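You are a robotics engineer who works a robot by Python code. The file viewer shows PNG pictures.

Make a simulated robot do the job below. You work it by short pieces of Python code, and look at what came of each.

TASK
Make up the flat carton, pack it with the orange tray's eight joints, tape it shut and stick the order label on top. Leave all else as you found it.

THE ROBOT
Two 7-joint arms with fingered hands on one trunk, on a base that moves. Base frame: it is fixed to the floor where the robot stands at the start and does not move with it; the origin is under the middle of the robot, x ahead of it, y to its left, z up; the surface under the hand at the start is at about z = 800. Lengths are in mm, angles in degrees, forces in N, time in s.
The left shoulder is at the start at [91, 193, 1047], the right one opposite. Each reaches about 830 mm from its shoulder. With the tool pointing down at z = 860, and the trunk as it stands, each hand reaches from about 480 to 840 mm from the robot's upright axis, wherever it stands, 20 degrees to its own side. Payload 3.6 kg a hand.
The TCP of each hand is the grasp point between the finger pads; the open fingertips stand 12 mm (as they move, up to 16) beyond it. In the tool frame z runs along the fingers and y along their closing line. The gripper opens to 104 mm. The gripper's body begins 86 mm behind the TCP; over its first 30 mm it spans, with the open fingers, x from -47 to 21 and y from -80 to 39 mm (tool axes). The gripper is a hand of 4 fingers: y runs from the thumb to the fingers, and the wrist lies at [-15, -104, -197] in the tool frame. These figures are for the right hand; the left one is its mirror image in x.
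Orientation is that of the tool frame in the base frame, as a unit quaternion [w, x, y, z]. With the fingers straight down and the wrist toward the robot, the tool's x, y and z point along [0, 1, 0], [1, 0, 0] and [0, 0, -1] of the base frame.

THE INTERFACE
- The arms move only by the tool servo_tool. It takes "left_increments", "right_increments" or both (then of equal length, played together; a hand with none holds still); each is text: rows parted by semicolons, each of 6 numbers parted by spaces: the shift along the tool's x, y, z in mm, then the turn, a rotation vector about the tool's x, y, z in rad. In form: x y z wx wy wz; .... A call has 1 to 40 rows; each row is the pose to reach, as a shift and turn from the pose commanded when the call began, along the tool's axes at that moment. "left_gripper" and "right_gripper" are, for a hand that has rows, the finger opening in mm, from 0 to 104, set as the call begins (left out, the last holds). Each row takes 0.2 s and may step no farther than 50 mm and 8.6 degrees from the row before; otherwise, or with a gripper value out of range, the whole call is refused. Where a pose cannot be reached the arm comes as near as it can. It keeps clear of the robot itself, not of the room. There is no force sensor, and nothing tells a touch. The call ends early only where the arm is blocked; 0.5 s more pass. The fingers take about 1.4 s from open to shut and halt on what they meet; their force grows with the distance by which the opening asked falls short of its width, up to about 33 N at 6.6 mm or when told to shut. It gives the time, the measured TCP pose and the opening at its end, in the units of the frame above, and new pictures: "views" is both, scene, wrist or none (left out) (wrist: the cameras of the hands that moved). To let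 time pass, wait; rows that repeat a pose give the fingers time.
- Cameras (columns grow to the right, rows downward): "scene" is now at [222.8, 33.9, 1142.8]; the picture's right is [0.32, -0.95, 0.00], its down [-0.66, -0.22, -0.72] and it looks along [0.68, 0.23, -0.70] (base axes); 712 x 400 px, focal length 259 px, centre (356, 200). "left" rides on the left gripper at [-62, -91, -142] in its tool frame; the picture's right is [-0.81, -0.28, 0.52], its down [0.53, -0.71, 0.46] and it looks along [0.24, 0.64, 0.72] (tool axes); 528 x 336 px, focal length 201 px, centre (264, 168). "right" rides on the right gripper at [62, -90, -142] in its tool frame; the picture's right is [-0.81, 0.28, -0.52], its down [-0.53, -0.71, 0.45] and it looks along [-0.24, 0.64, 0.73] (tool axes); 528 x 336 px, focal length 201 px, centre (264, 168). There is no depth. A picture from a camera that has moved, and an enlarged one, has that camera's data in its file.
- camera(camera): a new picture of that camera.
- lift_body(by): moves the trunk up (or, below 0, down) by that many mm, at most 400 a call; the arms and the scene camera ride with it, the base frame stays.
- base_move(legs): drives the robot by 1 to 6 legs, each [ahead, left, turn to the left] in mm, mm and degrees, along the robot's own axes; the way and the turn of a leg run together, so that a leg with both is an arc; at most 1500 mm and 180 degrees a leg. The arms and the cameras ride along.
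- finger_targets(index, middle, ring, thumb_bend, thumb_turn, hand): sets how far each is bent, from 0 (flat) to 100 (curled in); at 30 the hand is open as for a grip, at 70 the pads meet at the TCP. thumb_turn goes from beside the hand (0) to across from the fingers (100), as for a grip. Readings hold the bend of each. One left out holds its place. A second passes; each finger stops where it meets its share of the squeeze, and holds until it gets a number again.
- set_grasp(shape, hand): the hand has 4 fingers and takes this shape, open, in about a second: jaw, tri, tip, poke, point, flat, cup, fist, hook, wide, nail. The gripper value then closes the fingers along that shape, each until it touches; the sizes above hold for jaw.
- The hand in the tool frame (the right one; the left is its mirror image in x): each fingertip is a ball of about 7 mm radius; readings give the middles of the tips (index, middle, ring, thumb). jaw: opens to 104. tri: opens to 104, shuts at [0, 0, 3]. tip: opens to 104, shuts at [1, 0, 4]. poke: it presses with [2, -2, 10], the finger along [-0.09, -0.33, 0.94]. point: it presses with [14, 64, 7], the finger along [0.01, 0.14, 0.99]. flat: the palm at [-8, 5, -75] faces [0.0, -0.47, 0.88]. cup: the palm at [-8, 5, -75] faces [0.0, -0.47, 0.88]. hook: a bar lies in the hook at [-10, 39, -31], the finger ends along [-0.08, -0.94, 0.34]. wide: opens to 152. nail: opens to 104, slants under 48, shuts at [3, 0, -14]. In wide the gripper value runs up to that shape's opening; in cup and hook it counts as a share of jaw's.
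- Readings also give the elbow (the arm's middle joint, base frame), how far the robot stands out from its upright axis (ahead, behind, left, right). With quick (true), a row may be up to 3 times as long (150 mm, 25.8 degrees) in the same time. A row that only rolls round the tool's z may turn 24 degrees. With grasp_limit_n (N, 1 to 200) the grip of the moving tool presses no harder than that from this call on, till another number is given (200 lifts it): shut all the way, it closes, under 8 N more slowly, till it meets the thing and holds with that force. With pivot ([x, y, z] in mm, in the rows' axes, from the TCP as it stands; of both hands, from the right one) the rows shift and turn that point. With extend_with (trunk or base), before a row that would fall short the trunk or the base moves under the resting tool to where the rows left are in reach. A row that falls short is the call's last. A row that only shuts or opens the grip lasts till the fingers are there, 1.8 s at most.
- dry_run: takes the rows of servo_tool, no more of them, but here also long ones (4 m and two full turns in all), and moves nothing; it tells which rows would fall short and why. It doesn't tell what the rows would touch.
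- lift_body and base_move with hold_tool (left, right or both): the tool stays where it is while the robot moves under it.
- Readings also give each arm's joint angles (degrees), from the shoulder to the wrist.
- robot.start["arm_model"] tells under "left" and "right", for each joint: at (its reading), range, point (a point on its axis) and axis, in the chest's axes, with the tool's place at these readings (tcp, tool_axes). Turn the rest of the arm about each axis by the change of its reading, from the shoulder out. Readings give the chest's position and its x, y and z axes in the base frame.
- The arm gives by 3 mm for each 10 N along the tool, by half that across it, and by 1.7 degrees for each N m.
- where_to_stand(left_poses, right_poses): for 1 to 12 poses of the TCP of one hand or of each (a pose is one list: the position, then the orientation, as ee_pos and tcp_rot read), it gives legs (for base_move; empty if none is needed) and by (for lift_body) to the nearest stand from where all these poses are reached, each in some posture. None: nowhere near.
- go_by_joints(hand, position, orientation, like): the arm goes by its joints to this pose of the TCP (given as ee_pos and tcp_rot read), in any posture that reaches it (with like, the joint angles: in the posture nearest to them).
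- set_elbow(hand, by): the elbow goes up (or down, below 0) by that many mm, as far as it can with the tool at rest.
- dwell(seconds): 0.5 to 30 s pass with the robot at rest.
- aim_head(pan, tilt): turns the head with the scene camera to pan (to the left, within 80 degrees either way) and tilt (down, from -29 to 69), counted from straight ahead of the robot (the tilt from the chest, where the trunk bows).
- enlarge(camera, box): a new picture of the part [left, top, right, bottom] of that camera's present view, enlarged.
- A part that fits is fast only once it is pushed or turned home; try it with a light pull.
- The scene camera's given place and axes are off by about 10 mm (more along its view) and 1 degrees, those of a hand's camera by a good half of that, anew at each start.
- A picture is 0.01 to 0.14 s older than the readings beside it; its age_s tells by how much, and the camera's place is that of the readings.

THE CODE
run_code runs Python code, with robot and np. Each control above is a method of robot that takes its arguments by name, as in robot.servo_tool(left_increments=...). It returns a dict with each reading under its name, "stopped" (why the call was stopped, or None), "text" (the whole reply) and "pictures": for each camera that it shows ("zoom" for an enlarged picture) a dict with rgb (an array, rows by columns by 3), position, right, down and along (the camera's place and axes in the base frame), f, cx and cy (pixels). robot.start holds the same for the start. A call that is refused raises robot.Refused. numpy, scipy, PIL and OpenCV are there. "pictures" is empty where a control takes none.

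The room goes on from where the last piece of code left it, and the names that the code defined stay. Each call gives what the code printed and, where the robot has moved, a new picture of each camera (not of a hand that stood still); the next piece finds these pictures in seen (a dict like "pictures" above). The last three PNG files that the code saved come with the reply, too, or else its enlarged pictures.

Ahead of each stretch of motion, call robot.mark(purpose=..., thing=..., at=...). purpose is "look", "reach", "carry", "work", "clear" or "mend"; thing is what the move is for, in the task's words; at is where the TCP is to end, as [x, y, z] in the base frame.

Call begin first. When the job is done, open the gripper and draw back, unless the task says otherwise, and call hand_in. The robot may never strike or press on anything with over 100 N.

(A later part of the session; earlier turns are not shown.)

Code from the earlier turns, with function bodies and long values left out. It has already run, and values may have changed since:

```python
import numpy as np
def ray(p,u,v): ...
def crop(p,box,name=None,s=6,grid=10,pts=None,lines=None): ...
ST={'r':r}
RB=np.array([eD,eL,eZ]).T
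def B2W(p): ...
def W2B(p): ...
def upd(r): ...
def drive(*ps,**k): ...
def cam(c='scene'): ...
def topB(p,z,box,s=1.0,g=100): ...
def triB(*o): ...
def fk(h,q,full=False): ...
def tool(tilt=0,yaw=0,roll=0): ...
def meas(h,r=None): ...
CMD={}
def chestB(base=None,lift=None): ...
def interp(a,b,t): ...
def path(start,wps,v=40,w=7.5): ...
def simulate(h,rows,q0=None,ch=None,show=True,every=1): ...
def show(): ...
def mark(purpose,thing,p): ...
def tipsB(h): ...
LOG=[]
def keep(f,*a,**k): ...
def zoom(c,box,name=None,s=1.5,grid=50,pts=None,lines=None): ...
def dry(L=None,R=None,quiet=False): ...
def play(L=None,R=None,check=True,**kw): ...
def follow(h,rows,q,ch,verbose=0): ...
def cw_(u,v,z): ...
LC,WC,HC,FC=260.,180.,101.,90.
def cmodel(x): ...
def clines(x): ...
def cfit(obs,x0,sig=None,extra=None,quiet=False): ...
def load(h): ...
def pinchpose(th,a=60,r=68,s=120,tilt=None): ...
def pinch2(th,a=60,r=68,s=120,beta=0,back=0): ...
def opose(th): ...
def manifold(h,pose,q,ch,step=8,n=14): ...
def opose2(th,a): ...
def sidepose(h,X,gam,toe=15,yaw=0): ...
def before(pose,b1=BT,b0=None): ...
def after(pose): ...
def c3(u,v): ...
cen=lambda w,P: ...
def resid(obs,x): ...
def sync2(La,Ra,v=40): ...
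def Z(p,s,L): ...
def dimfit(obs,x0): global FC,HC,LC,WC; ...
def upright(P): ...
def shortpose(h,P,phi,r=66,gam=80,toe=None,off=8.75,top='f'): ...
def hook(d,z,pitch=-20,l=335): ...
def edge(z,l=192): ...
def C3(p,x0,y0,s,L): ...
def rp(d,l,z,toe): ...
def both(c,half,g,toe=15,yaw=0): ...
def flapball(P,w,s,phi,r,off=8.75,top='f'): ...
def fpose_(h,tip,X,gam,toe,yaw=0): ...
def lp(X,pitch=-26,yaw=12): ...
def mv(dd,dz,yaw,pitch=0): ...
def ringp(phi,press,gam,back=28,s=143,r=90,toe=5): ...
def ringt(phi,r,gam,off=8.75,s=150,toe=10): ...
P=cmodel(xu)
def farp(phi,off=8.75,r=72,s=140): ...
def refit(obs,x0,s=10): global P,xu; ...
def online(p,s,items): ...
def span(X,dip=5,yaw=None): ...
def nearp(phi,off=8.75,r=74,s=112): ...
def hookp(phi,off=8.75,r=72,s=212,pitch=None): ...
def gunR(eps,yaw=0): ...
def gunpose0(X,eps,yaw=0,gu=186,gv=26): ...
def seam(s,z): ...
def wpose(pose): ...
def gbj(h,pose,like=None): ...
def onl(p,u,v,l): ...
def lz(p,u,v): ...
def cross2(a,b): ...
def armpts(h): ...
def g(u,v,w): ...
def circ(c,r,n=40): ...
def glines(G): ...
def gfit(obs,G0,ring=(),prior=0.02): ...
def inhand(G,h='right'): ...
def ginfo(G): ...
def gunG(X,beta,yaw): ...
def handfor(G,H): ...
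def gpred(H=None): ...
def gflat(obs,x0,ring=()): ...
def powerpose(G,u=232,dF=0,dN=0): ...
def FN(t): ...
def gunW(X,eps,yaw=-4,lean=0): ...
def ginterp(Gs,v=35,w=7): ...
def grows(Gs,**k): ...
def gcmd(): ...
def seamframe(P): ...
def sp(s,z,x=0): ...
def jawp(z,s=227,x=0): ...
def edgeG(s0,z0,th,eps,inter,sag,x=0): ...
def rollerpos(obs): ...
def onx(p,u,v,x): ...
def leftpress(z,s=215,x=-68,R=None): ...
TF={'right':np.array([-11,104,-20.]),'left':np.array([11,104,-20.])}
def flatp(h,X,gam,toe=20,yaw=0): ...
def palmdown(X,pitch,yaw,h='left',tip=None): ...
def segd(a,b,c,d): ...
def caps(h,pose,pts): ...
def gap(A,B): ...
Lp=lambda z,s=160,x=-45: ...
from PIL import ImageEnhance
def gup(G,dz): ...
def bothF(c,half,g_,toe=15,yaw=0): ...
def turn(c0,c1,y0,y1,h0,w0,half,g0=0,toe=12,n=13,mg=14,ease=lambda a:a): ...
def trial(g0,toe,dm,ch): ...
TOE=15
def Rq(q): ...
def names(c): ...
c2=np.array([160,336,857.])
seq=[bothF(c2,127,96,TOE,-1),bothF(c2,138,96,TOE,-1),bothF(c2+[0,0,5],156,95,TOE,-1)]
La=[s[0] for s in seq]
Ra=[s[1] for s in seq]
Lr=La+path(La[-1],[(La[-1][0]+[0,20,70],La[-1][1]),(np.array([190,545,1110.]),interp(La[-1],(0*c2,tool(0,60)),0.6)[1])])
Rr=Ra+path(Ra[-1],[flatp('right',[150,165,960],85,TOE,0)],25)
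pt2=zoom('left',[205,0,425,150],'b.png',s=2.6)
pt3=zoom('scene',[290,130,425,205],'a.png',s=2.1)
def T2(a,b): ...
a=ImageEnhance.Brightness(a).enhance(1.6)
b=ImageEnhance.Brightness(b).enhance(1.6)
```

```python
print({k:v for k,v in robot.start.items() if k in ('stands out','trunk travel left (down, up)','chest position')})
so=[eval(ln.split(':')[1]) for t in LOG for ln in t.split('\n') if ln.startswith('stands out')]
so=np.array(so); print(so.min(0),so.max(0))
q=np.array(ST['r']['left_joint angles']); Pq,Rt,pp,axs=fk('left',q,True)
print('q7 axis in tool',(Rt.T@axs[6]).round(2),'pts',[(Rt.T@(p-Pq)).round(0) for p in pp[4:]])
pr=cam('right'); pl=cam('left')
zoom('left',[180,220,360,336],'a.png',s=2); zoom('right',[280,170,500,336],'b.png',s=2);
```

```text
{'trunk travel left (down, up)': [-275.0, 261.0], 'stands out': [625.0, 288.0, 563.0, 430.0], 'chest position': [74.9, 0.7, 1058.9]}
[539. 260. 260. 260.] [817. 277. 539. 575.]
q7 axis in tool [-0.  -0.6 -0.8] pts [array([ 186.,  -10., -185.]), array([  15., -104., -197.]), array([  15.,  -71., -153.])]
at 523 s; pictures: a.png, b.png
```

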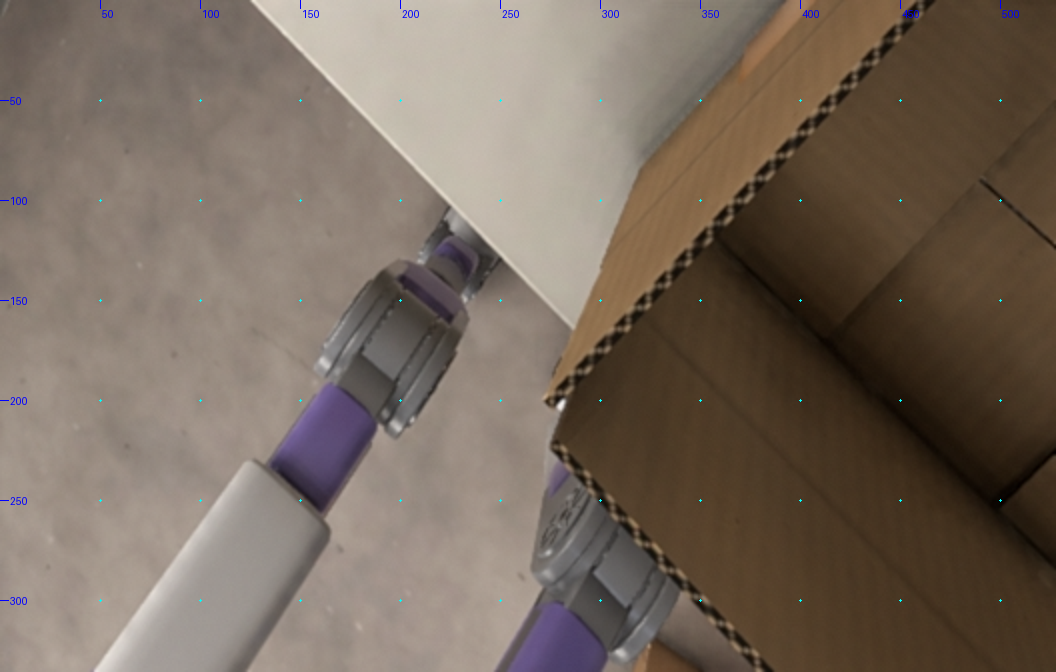

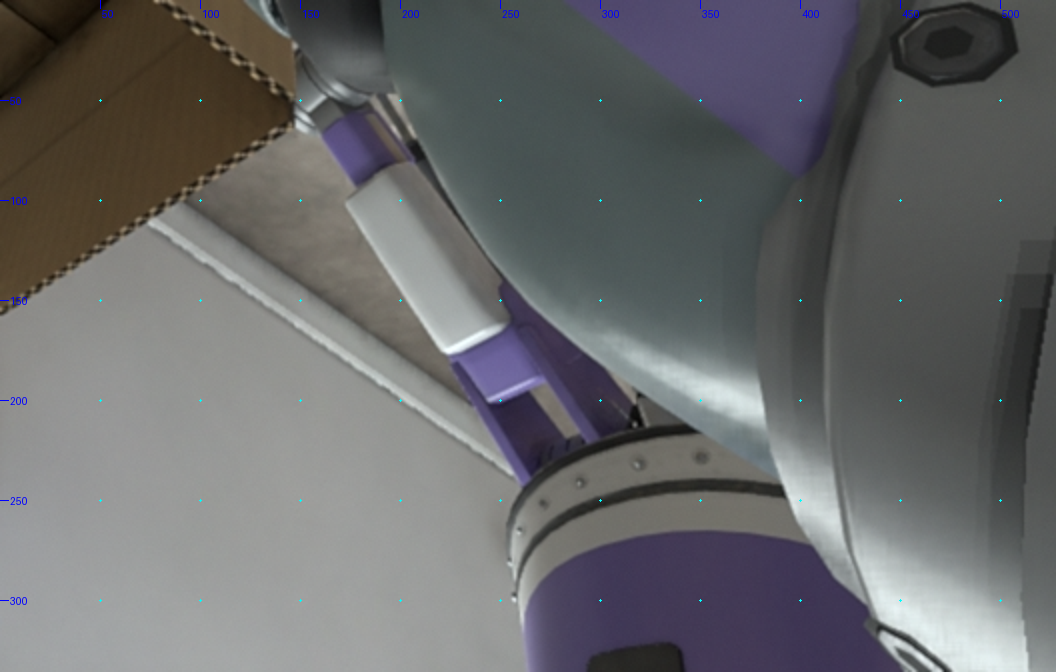

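```python
AX=np.array([np.cos(np.radians(-9)),np.sin(np.radians(-9)),0])
def J3(d,l,k,z=824): return np.array([d,l,z])+k*AX
PICK={'C1':(J3(355.6,648.5,-62),tool(-6,-99)),'C2':(J3(492.3,625.9,-54),tool(-6,81)),
 'T3':(J3(310,733.8,-14),tool(-12,-99)),'T2':(J3(319.4,788.3,-14),tool(-12,-99)),'T1':(J3(328,842,-14,826),tool(-15,-99)),
 'S3':(J3(425.9,712.3,-5),tool(-4,81)),'S2':(J3(434.7,766.1,-5),tool(-4,81)),'S1':(J3(444,821,-5),tool(0,81))}
CC=np.array([161,336,0.])
PLACE={'C1':(CC+[4,-42,830],tool(-6,-90)),'C2':(CC+[-10,42,830],tool(-20,-90)),'T3':(CC+[-2,-80,832],tool(12,-90)),'T2':(CC+[0,0,835],tool(-12,-90)),'T1':(CC+[5,82,835],tool(-30,-90)),
 'S3':(CC+[-34,-46,868],tool(-25,90)),'S2':(CC+[-34,0,868],tool(-25,90)),'S1':(CC+[-34,44,868],tool(-22,90))}
def hsph(w=36):
    a=w/2+7; S=[]
    for x_ in (-6,11,28): S+=[((x_,a,3),7.5,'tip'),((x_,a+14,-17),9,'dip'),((x_,a+22,-40),10,'pip'),((x_,24,-72),14,'mcp')]
    S+=[((0,15,-95),22,'back'),((25,15,-95),22,'back'),((0,-a,3),7.5,'th'),((0,-a-18,-22),10,'thip'),((-3,-58,-60),15,'thm'),((0,-55,-100),24,'thc'),((15,-62,-141),38,'fl'),((15,-80,-165),38,'fl2'),((15,-104,-197),52,'wrist'),((-62,-91,-142),25,'cam')]
    return S
def boxgap(pose,w=36,c=None,top=993):
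    c=CC if c is None else c; out={}
    for v,r_,n in hsph(w):
        X=pose[0]+pose[1]@np.array(v,float)-c*[1,1,0]
        for nm,g_ in (('near',X[0]+88),('far',88-X[0]),('right',X[1]+128),('left',128-X[1])):
            dz=max(0,X[2]-top); dd=(np.hypot(g_,dz) if g_>0 else (dz if dz>0 else g_))-r_
            if nm not in out or dd<out[nm][0]: out[nm]=(round(dd),n)
    return out
for k,v in PLACE.items(): print(k,boxgap(v))
def up(p,dz): return p[0]+[0,0,dz],p[1]
def toz(p,z): return np.r_[p[0][:2],z],p[1]
def seqtest(base,lift,q0,order):
    ch=chestB(base,lift); q=np.array(q0,float); cur=None
    for k in order:
        w=[up(PICK[k],70),PICK[k],up(PICK[k],70),toz(PLACE[k],1035),PLACE[k],toz(PLACE[k],1035)]
        rows=path(cur or w[0],w,v=45,w=12); cur=w[-1]
        o=follow('left',rows,q,ch); q=o[-1][0]; Q=np.array([x[0] for x in o])
        print(k,'err %.0f/%.0f'%(max(x[1] for x in o),max(x[2] for x in o)),'min',Q.min(0).round(0),'max',Q.max(0).round(0),'elb l max %.0f z min %.0f'%(max(x[3][3][1] for x in o),min(x[3][3][2] for x in o)))
for base,lift in [([-298,560,-25],20),([-298,560,-25],90)]:
    print(base,lift); seqtest(base,lift,[100,30,-60,70,70,-90,20],['C1','C2','T3','T2','T1','S3','S2','S1'])
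```

```text
C1 {'near': (5, 'cam'), 'far': (30, 'wrist'), 'right': (25, 'pip'), 'left': (46, 'wrist')}
C2 {'near': (-9, 'cam'), 'far': (45, 'fl'), 'right': (101, 'back'), 'left': (24, 'cam')}
T3 {'near': (-1, 'cam'), 'far': (24, 'wrist'), 'right': (0, 'pip'), 'left': (14, 'wrist')}
T2 {'near': (1, 'cam'), 'far': (35, 'fl'), 'right': (64, 'pip'), 'left': (36, 'wrist')}
T1 {'near': (8, 'cam'), 'far': (30, 'fl'), 'right': (128, 'back'), 'left': (10, 'thip')}
S3 {'near': (7, 'back'), 'far': (48, 'cam'), 'right': (40, 'thm'), 'left': (98, 'back')}
S2 {'near': (7, 'back'), 'far': (48, 'cam'), 'right': (86, 'thm'), 'left': (52, 'back')}
S1 {'near': (7, 'back'), 'far': (48, 'cam'), 'right': (122, 'cam'), 'left': (13, 'back')}
[-298, 560, -25] 20
C1 err 0/0 min [ 86.  18. -76.  85.  75. -90. -58.] max [130.  69. -43. 102. 105. -68.   5.] elb l max 906 z min 999
C2 err 0/0 min [ 120.   24.  -97.   51.   65. -107.    5.] max [141.  45. -68. 103. 104. -74. 121.] elb l max 778 z min 1048
T3 err 0/0 min [105.  23. -78.  89.  70. -92. -67.] max [137.  79. -66. 106. 111. -47.   7.] elb l max 935 z min 981
T2 err 0/0 min [ 97.  23. -81.  82.  80. -93. -76.] max [134.  82. -58. 107. 111. -68.   6.] elb l max 943 z min 1025
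T1 err 0/0 min [ 106.   26.  -90.   74.   88. -102.  -83.] max [143.  83. -66. 105. 110. -82.   5.] elb l max 947 z min 1055
S3 err 5/2 min [ 126.  -13. -141.   66.   68. -111.   10.] max [167.  53. -83. 100. 150. -64. 170.] elb l max 819 z min 1071
S2 err 10/6 min [ 132.   -6. -142.   65.   71. -111.  114.] max [ 167.   54. -105.   94.  147.  -61.  170.] elb l max 824 z min 1087
S1 err 13/7 min [ 130.   -1. -142.   61.   65. -112.  108.] max [ 167.   58. -104.   99.  143.  -63.  169.] elb l max 845 z min 1079
[-298, 560, -25] 90
C1 err 0/0 min [ 76.  19. -76.  84.  70. -83. -65.] max [116.  66. -48. 101. 103. -63.   1.] elb l max 900 z min 1029
C2 err 0/0 min [ 107.   24.  -92.   35.   57. -102.    4.] max [127.  44. -69. 102.  98. -68. 116.] elb l max 779 z min 1083
T3 err 0/0 min [ 94.  25. -81.  83.  70. -85. -73.] max [125.  76. -70. 106. 110. -40.   4.] elb l max 930 z min 1021
T2 err 0/0 min [ 88.  24. -83.  75.  75. -83. -82.] max [121.  78. -65. 106. 111. -61.   3.] elb l max 939 z min 1058
T1 err 0/0 min [ 93.  27. -93.  68.  81. -97. -89.] max [130.  80. -70. 106. 111. -77.   2.] elb l max 945 z min 1093
S3 err 2/1 min [ 111.  -14. -144.   55.   66. -110.   10.] max [161.  51. -86. 101. 147. -61. 170.] elb l max 816 z min 1102
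S2 err 4/3 min [ 118.   -8. -144.   54.   73. -107.  116.] max [ 167.   51. -103.   95.  147.  -57.  170.] elb l max 814 z min 1124
S1 err 7/5 min [ 116.   -3. -144.   49.   67. -111.  111.] max [ 167.   55. -103.  100.  145.  -59.  169.] elb l max 836 z min 1116
at 523 s; pictures: none, as the robot has not moved
```

```python
mark('reach','joint',PICK['C2'][0])
upd(robot.set_grasp(shape='jaw',hand='left'))
keep(drive,[-300,560,-25]); show()
print(tipsB('right').round(0),tipsB('left').round(0))
```

```text
legs [[35.6, 204.4, -28.7]] -> base [-300.42  556.65  -25.15]
  cmd of left changed by [-0.79 -1.39  0.41] 0.1 deg
left [ 280.62  446.56 1109.9 ] off [ 0.79  1.39 -0.41] 0.1 deg w 102.5 q [ 129.   32.  -77.   76.   87. -110.  112.] elb [ 153.  719. 1228.]
right [  83.49  168.12 1056.8 ] off [ 0.58  0.43 -1.07] 0.1 deg w 0.0 q [  74.   49.  -17.   98.   96. -100.  128.] elb [-263.   75. 1041.]
base [-300.42  556.65  -25.15] lift 129.0 t 526.5
[[  79.  119.  969.]
 [  62.  132.  957.]
 [  39.  141.  965.]
 [  93.   95. 1015.]] [[ 319.  473. 1079.]
 [ 309.  486. 1076.]
 [ 300.  501. 1078.]
 [ 242.  412. 1138.]]
at 526 s; pictures: scene, right, left
```

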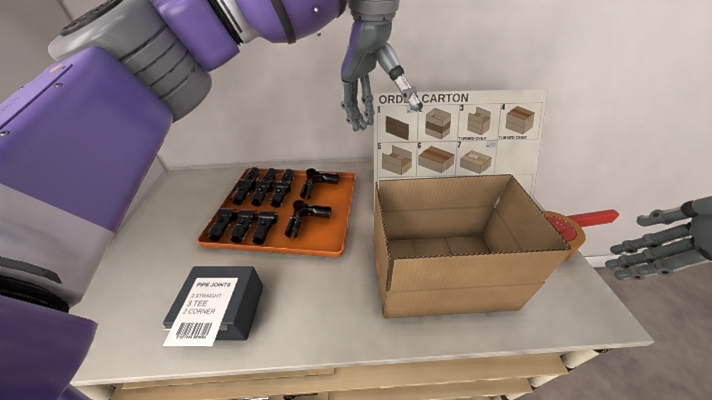

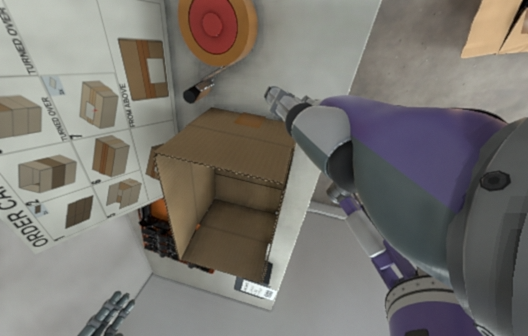

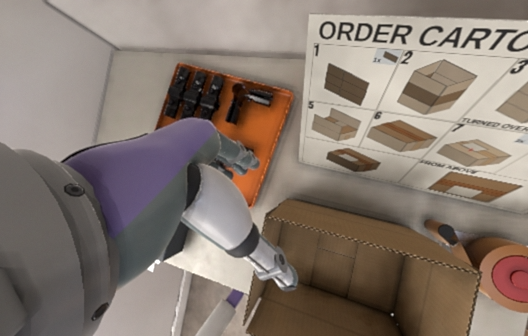

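```python
keep(robot.lift_body,by=-80); show()
pt4=zoom('scene',[190,140,370,260],'a.png',s=2,pts=[B2W(x) for x in [(328,842,831.6),(319.4,788.3,831.5),(310,733.8,832),(445.5,821.2,833),(434.7,766.1,835),(425.9,712.3,835),(484.5,703.2,834.6),(355.6,648.5,846),(492.3,625.9,847)]])
pc=zoom('scene',[360,140,620,350],'b.png',s=2)
```

```text
left [ 279.83  445.53 1030.  ] off [-0.01  0.36 -0.31] 0.3 deg w 102.5 q [ 128.   33.  -68.   81.   82. -115.  114.] elb [ 167.  716. 1130.]
right [ 82.01 167.8  977.2 ] off [-0.9   0.11 -0.67] 0.1 deg w 0.0 q [ 77.  52. -17. 101.  98. -98. 128.] elb [-266.   66.  972.]
base [-297.9   557.02  -25.09] lift 49.0 t 528.0
at 528 s; pictures: scene, right, left, a.png, b.png
```

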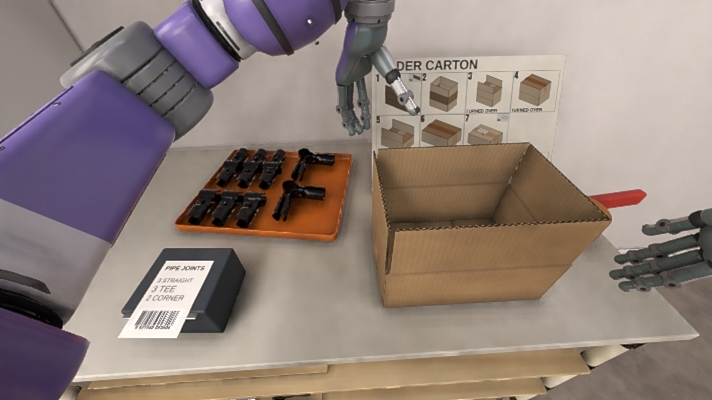

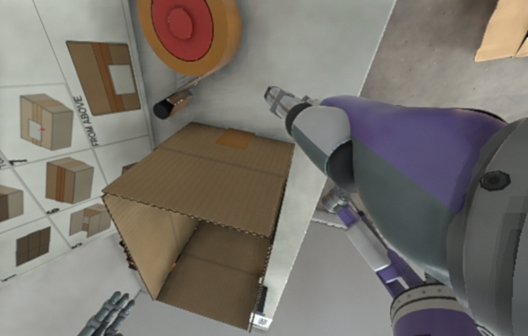

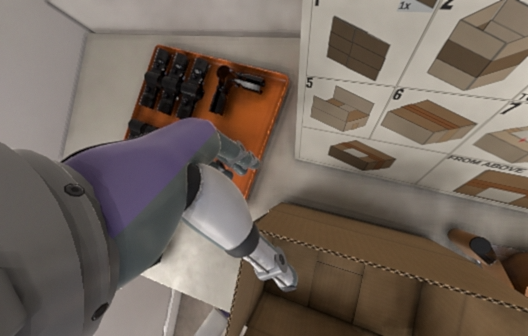

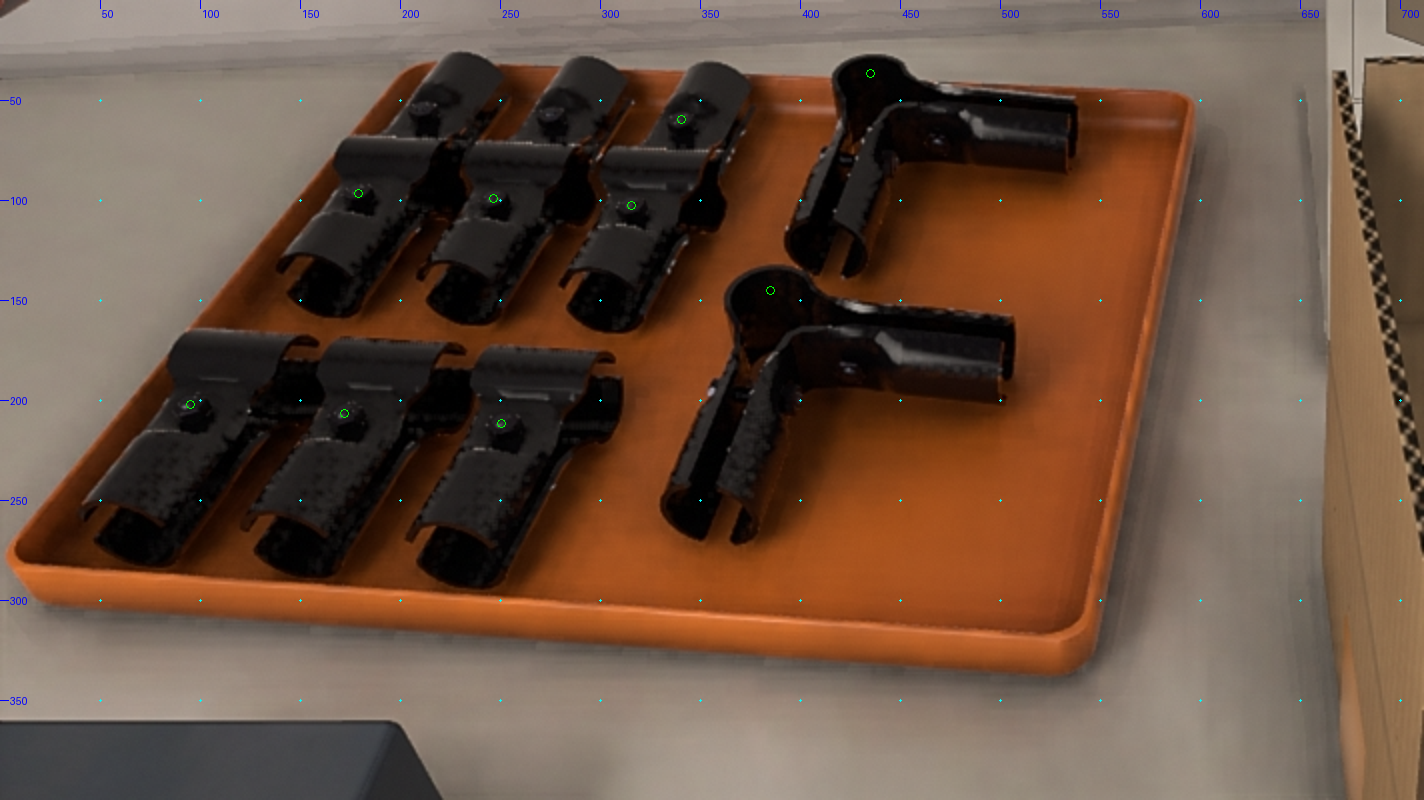

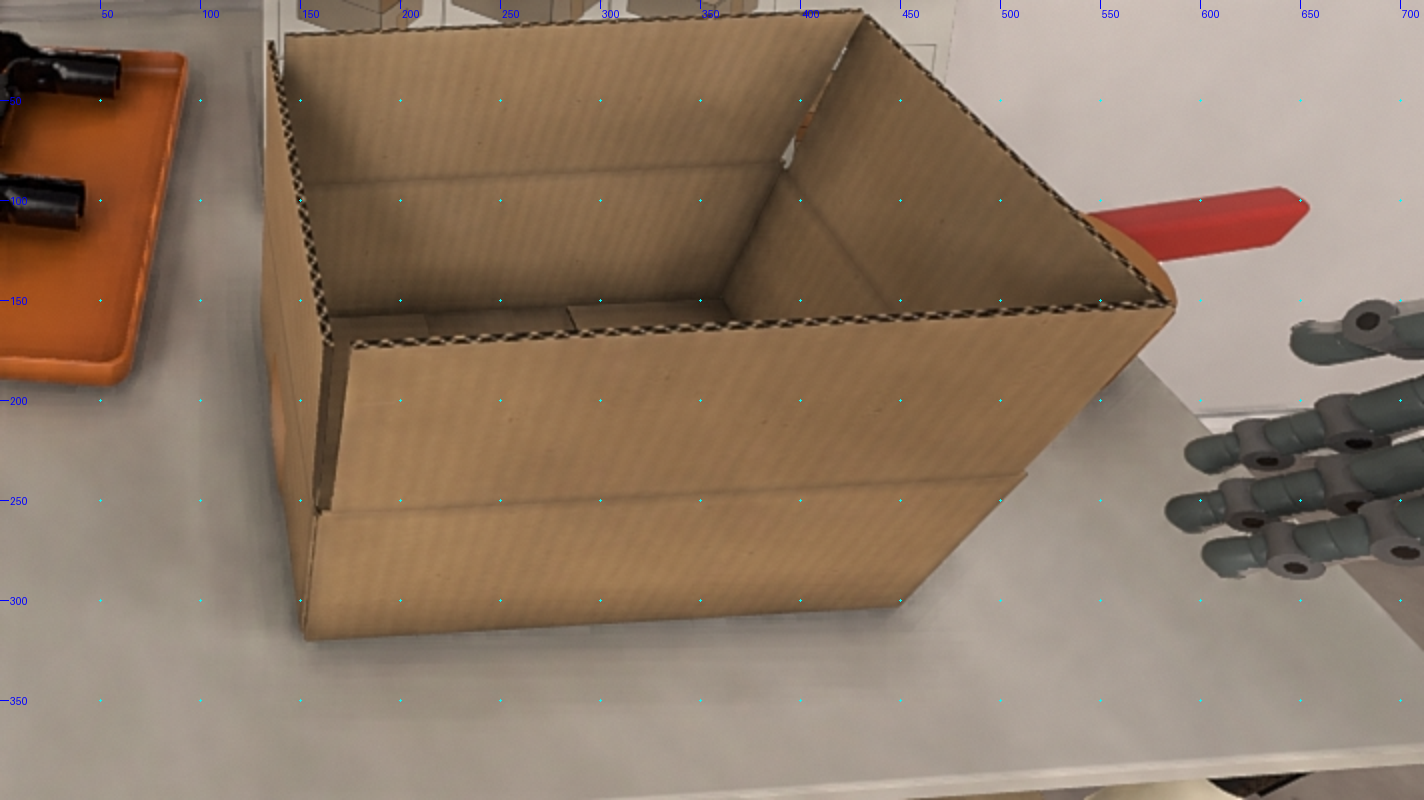

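```python
prc=zoom('right',[90,110,310,336],'c.png',s=2.6)
def upfit(obs,x0,fs=15):
    global xv,P,CC,CYAW
    xv=cfit(obs,x0,sig=[60]*3+[10]*3+[3]+[fs]*4+[.1]*4,extra=lambda P:[(P[k+'r'][2]-804)/1.5 for k in 'ABCD']); P=cmodel(xv)
    CC=sum(P[k+'f'] for k in 'ABCD')/4; CYAW=-np.degrees(np.arctan2(*(P['Af']+P['Bf']-P['Df']-P['Cf'])[[0,1]]))
    print([r for r in resid(obs,xv) if max(abs(r[1][0]),abs(r[1][1]))>4]); print({k:P[k].round(0) for k in ['Af','Bf','Cf','Df']},CC.round(1),CYAW.round(1))
obs=Z(pc,2,[('Af',319,512),('Df',1026,473),('Cf',787,165),('Ar',305,638),('Dr',898,605),('ADfA',352,345),('ADfD',1165,302),('BAfA',328,343),('BAfB',271,43),('CBfB',286,35),('CBfC',862,12)])
upfit(obs,[72,467,904,0,90,0,90,0,0,0,0,90,90,90,90])
crop(prc,(0,0,528,336),'c.png',2.6,50,lines=clines(xv)); crop(pc,(0,0,712,400),'b.png',2,50,lines=clines(xv)); print(HC,LC,WC,FC)
```

```text
pos [ 69.6  465.35 904.53] rot [ 0.25 89.99 -0.28] theta 89.8 front [ 2. -0.  2. -2.] rear [90. 90. 90. 90.] res mm 2.9
[]
{'Af': array([ 70., 465., 905.]), 'Bf': array([250., 464., 905.]), 'Cf': array([248., 204., 905.]), 'Df': array([ 68., 205., 905.])} [158.8 334.5 904.6] -0.3
101.0 260.0 180.0 90.0
at 528 s; pictures: c.png, b.png
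```

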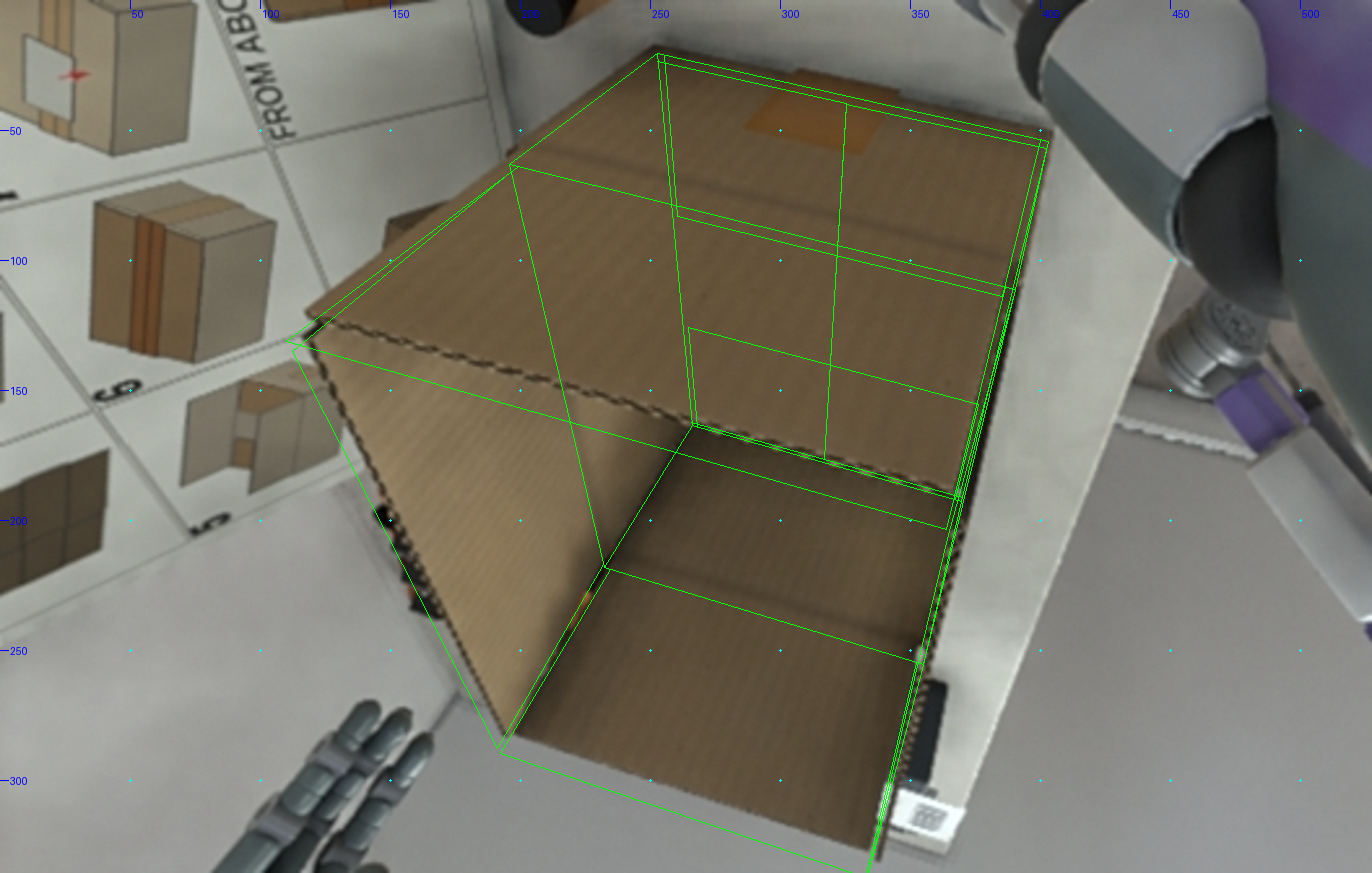

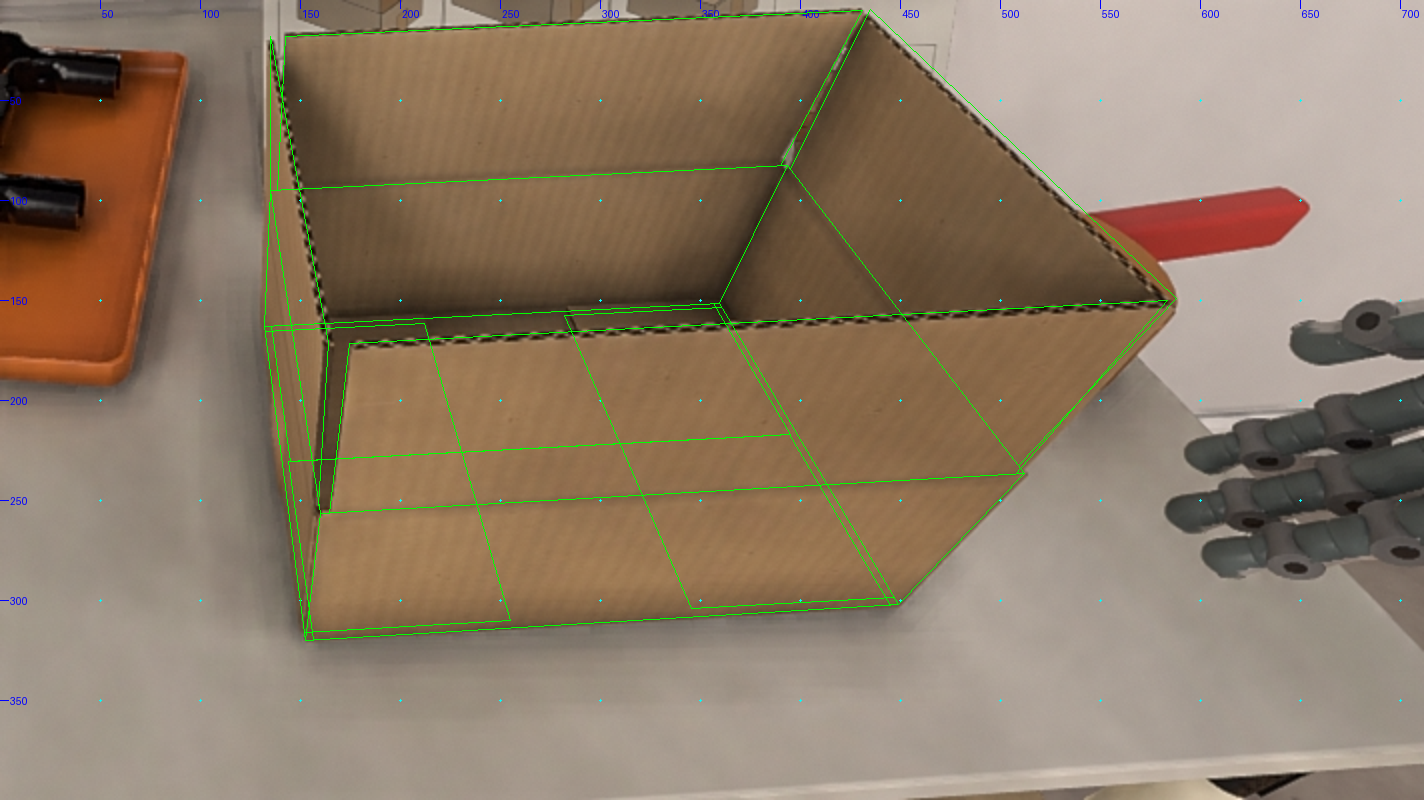

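```python
def onl(p,u,v,l):
    o,d=ray(p,u,v); o=W2B(o); d=RB.T@d; return (o+d*(l-o[1])/d[1]).round(0)
print('right tail',onl(prc,745/2.6,127/2.6,203),onl(prc,862/2.6,153/2.6,203),onl(prc,795/2.6,70/2.6,203))
CC=np.array([160,334.5,0])
PICK['C2']=(J3(492.3,625.9,-51,825),tool(-10,81))
Lr=path(CMD['left'],[(np.array([390,590,960.]),PICK['C2'][1]),up(PICK['C2'],55)],v=45)
o=simulate('left',Lr,every=3)
mark('reach','joint',PICK['C2'][0])
play(Lr,None,gl=50); show()
def handlines(h='left'):
    p,R=meas(h); return p,R
def target(pose,w=42): 
    a=w/2+7; return [B2W(pose[0]+pose[1]@np.array(v)) for v in [(-6,a,4),(11,a,4),(28,a+1,0),(0,-a,3)]]
pl=zoom('left',[170,80,350,230],'a.png',s=2.4,pts=target(PICK['C2'],32)+[B2W([492.3,625.9,847])])
pz=zoom('scene',[260,90,380,220],'b.png',s=1.8,pts=target(PICK['C2'],32)+[B2W(x) for x in tipsB('left')])
```

```text
right tail [186. 203. 849.] [137. 203. 848.] [187. 203. 792.]
0 [ 298.  469. 1019.] err 0 0 q [ 133.   35.  -78.   79.   85. -112.  117.] elb [ 163.  729. 1146.] wr [ 281.  482. 1241.]
3 [353. 542. 983.] err 0 0 q [ 135.   38.  -91.   72.   81. -112.  124.] elb [ 161.  740. 1152.] wr [ 326.  508. 1203.]
6 [407. 605. 933.] err 0 0 q [ 132.   36.  -99.   58.   76. -108.  124.] elb [ 165.  730. 1135.] wr [ 382.  539. 1146.]
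8 [442. 634. 880.] err 0 0 q [ 127.   34. -100.   46.   74.  -99.  116.] elb [ 168.  717. 1107.] wr [ 416.  568. 1092.]
left [443.76 634.64 880.8 ] off [1.83 0.76 0.8 ] 0.1 deg w 49.6 q [ 131.   33. -110.   46.   82.  -96.  117.] elb [ 165.  714. 1120.]
right [ 83.97 167.66 977.9 ] off [ 1.06 -0.03  0.03] 0.1 deg w 0.0 q [ 77.  52. -17. 101.  99. -98. 129.] elb [-268.   67.  968.]
base [-297.9   557.02  -25.09] lift 49.0 t 530.9
at 531 s; pictures: scene, left, a.png, b.png
```

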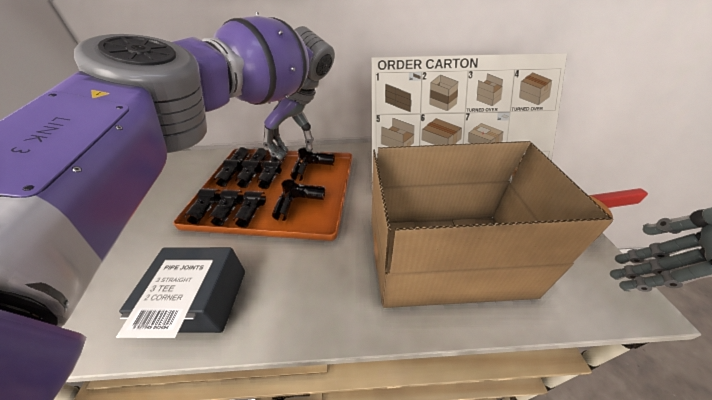

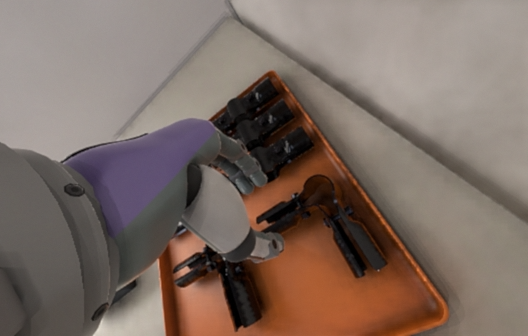

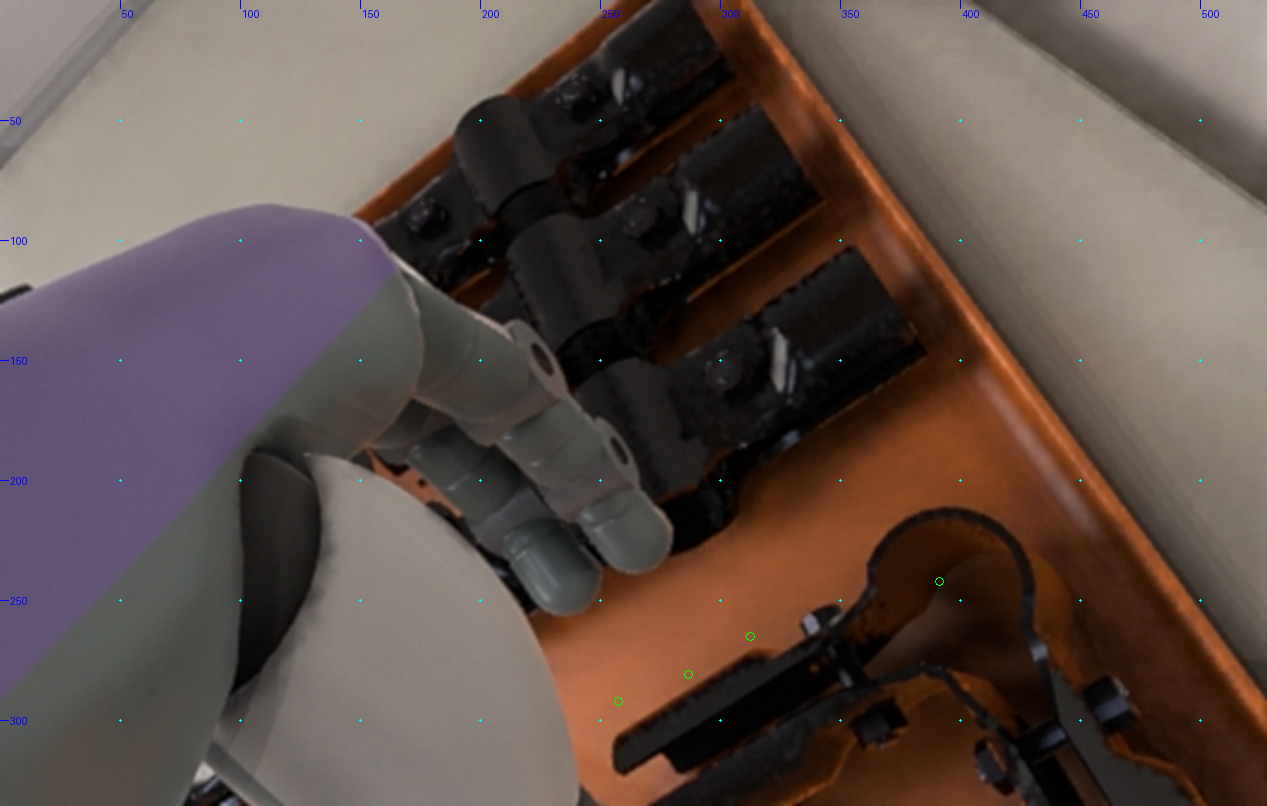

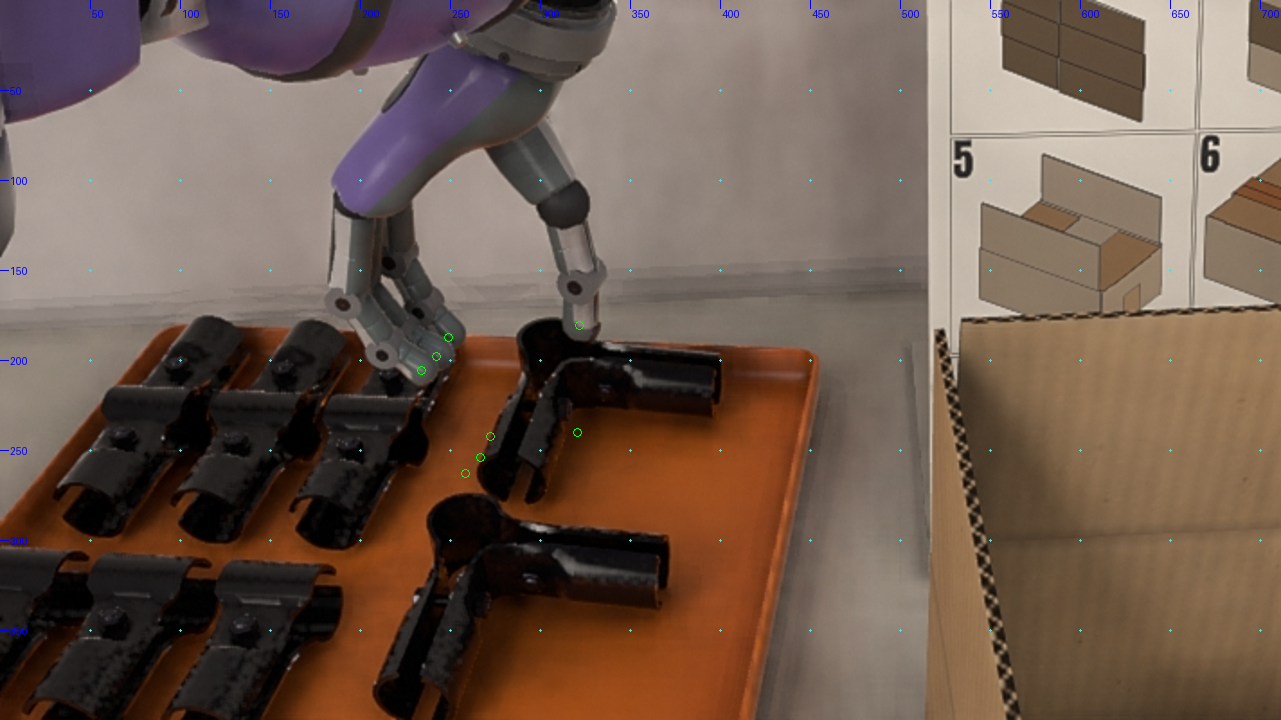

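```python
def grab(k,w=42,lift=60):
    pk=PICK[k]
    mark('reach','joint',pk[0])
    play(path(CMD['left'],[up(pk,14)+(30,),pk+(14,)]),None,gl=w)
    play([pk],None,gl=12,check=False)
    r=ST['r']; print('width',r['left_grip_width'],r['left_fingertips'],'off',(meas('left')[0]-pk[0]).round(1))
grab('C2')
mark('carry','joint',CC+[0,42,832])
play(path(CMD['left'],[up(PICK['C2'],15)+(15,),up(PICK['C2'],70)]),None); show(); print(load('left'))
pz=zoom('scene',[260,90,380,220],'b.png',s=1.8)
```

```text
width 23.5 [[-3.3, 21.2, 3.8], [12.2, 18.7, 3.5], [27.1, 17.4, 0.2], [-2.3, -20.2, 1.8]] off [-1.4 -1.7  0.9]
left [441.37 633.88 895.3 ] off [-0.55  0.01  0.3 ] 0.2 deg w 23.1 q [ 131.   33. -108.   46.   80.  -98.  117.] elb [ 165.  716. 1125.]
right [ 84.16 167.72 977.8 ] off [ 1.25  0.04 -0.07] 0.2 deg w 0.0 q [ 76.  52. -17. 101.  98. -98. 128.] elb [-268.   64.  968.]
base [-297.9   557.02  -25.09] lift 49.0 t 534.4
[0.09 0.04 0.05]
at 534 s; pictures: scene, left, b.png
```

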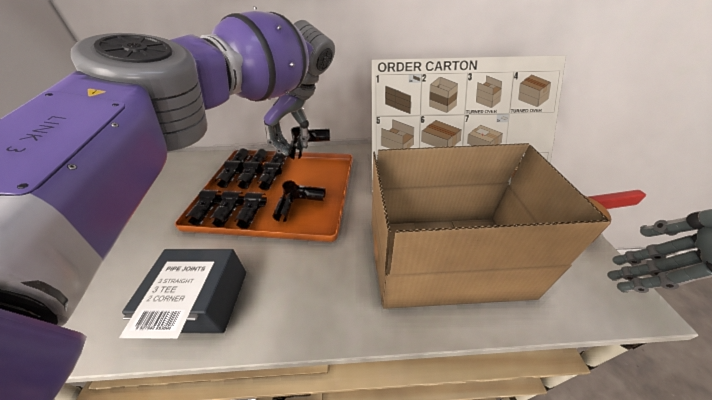

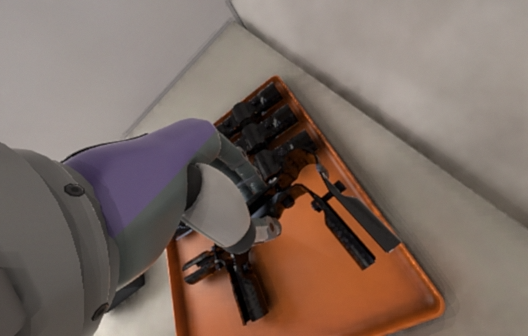

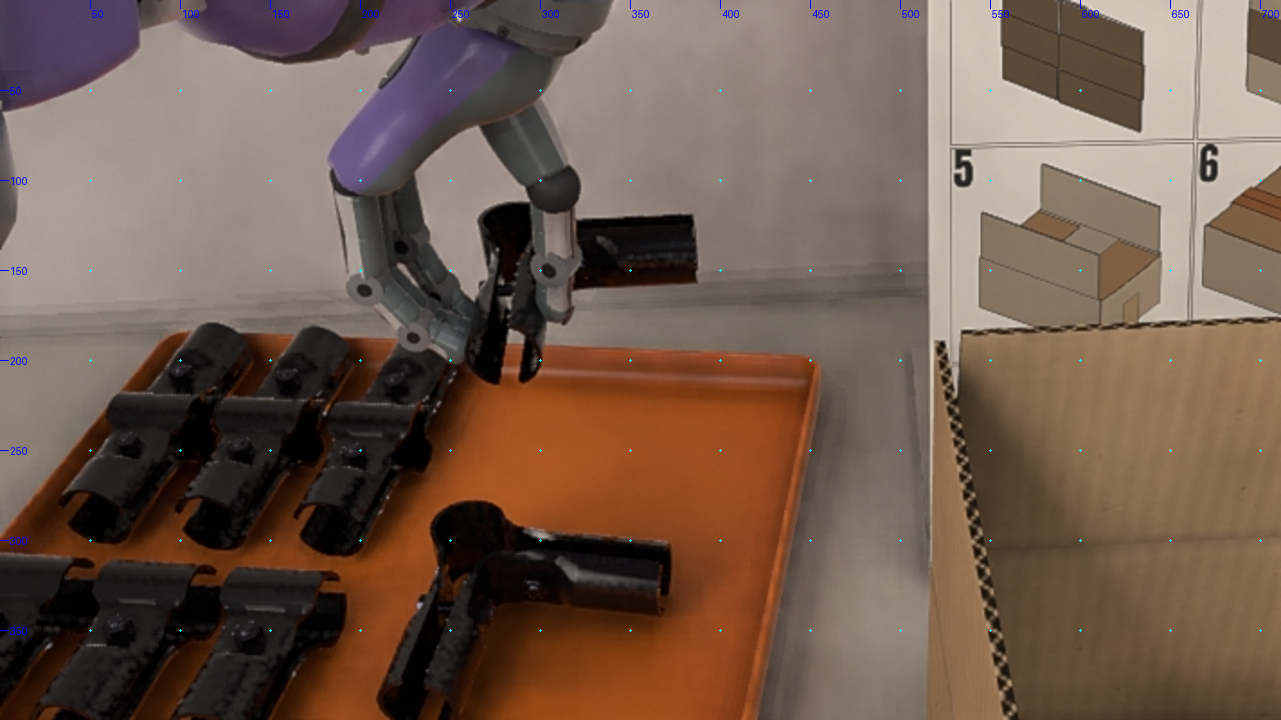

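```python
pl=zoom('left',[220,130,420,290],'a.png',s=2.4)
pz=zoom('scene',[275,110,345,170],'b.png',s=1.8)
```

```text
at 534 s; pictures: a.png, b.png
```

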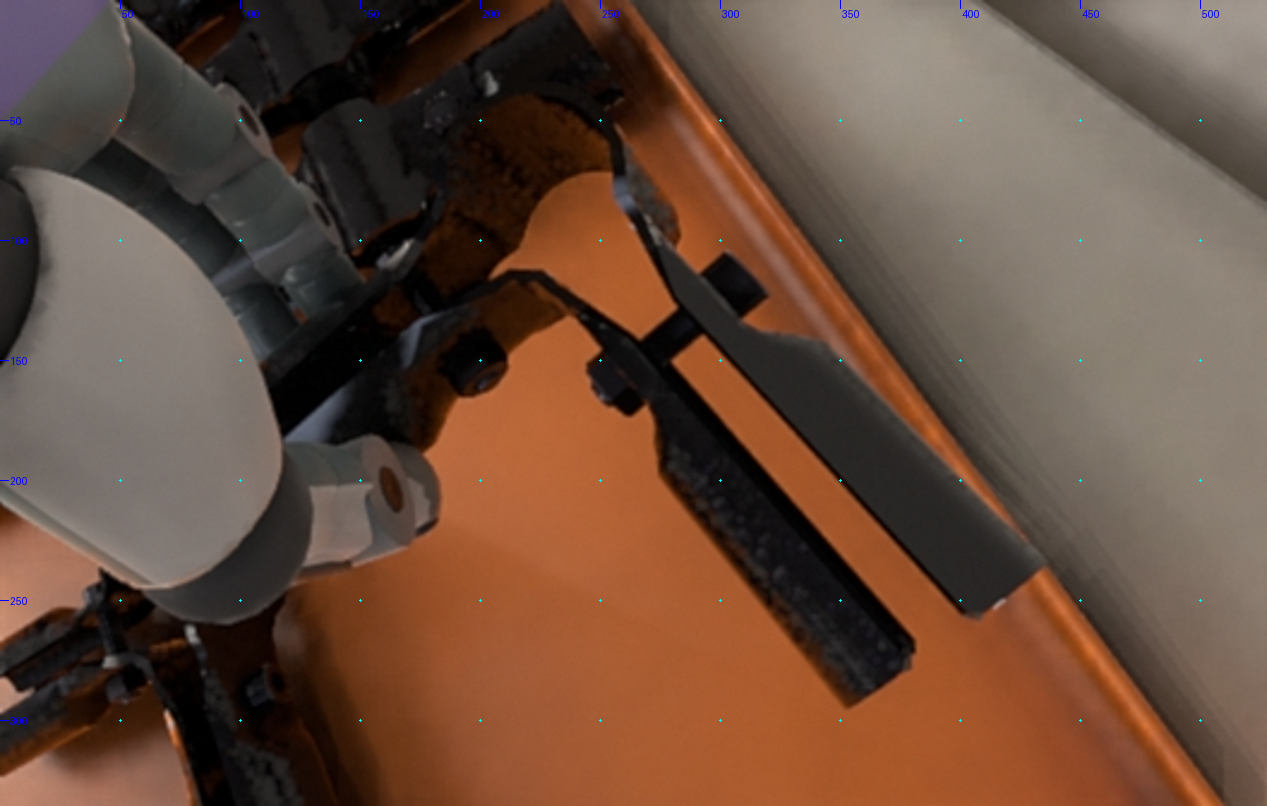

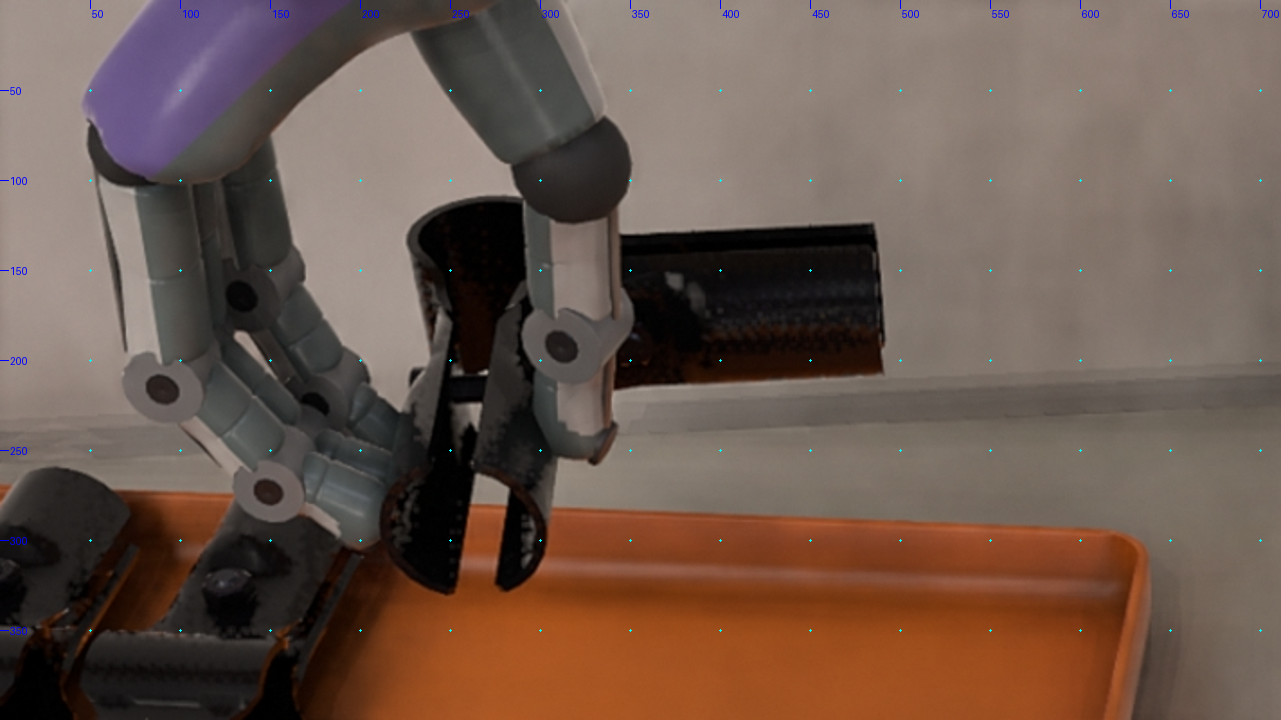

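```python
A1=triB((pz,487/1.8,236/1.8),(pl,530/2.4,178/2.4)); A2=triB((pz,873/1.8,225/1.8),(pl,975/2.4,615/2.4)); print(A1,A2)
p,R=meas('left'); a1=R.T@(A1[0]-p); a2=R.T@(A2[0]-p); print(a1,a2)
for yaw_,t_,X in [(-90,-18,CC+[0,42,833]),(-99,-18,CC+[0,42,833])]:
    Rp=tool(t_,yaw_); print(yaw_,(X+Rp@a1-CC).round(0),(X+Rp@a2-CC).round(0),boxgap((X,Rp),28))
```

```text
(array([494.2, 631.7, 909.9]), [1.7, 1.7]) (array([499.2, 551.5, 906.8]), [0.5, 0.5])
[-52.51   3.43 -15.49] [-69.89 -73.34   0.96]
-90 [-53.  34. 847.] [-70. 112. 855.] {'near': (1, 'cam'), 'far': (35, 'fl'), 'right': (104, 'back'), 'left': (18, 'cam')}
-99 [-53.  42. 847.] [-58. 122. 855.] {'near': (9, 'cam'), 'far': (33, 'fl'), 'right': (101, 'back'), 'left': (9, 'cam')}
at 534 s; pictures: none, as the robot has not moved
```

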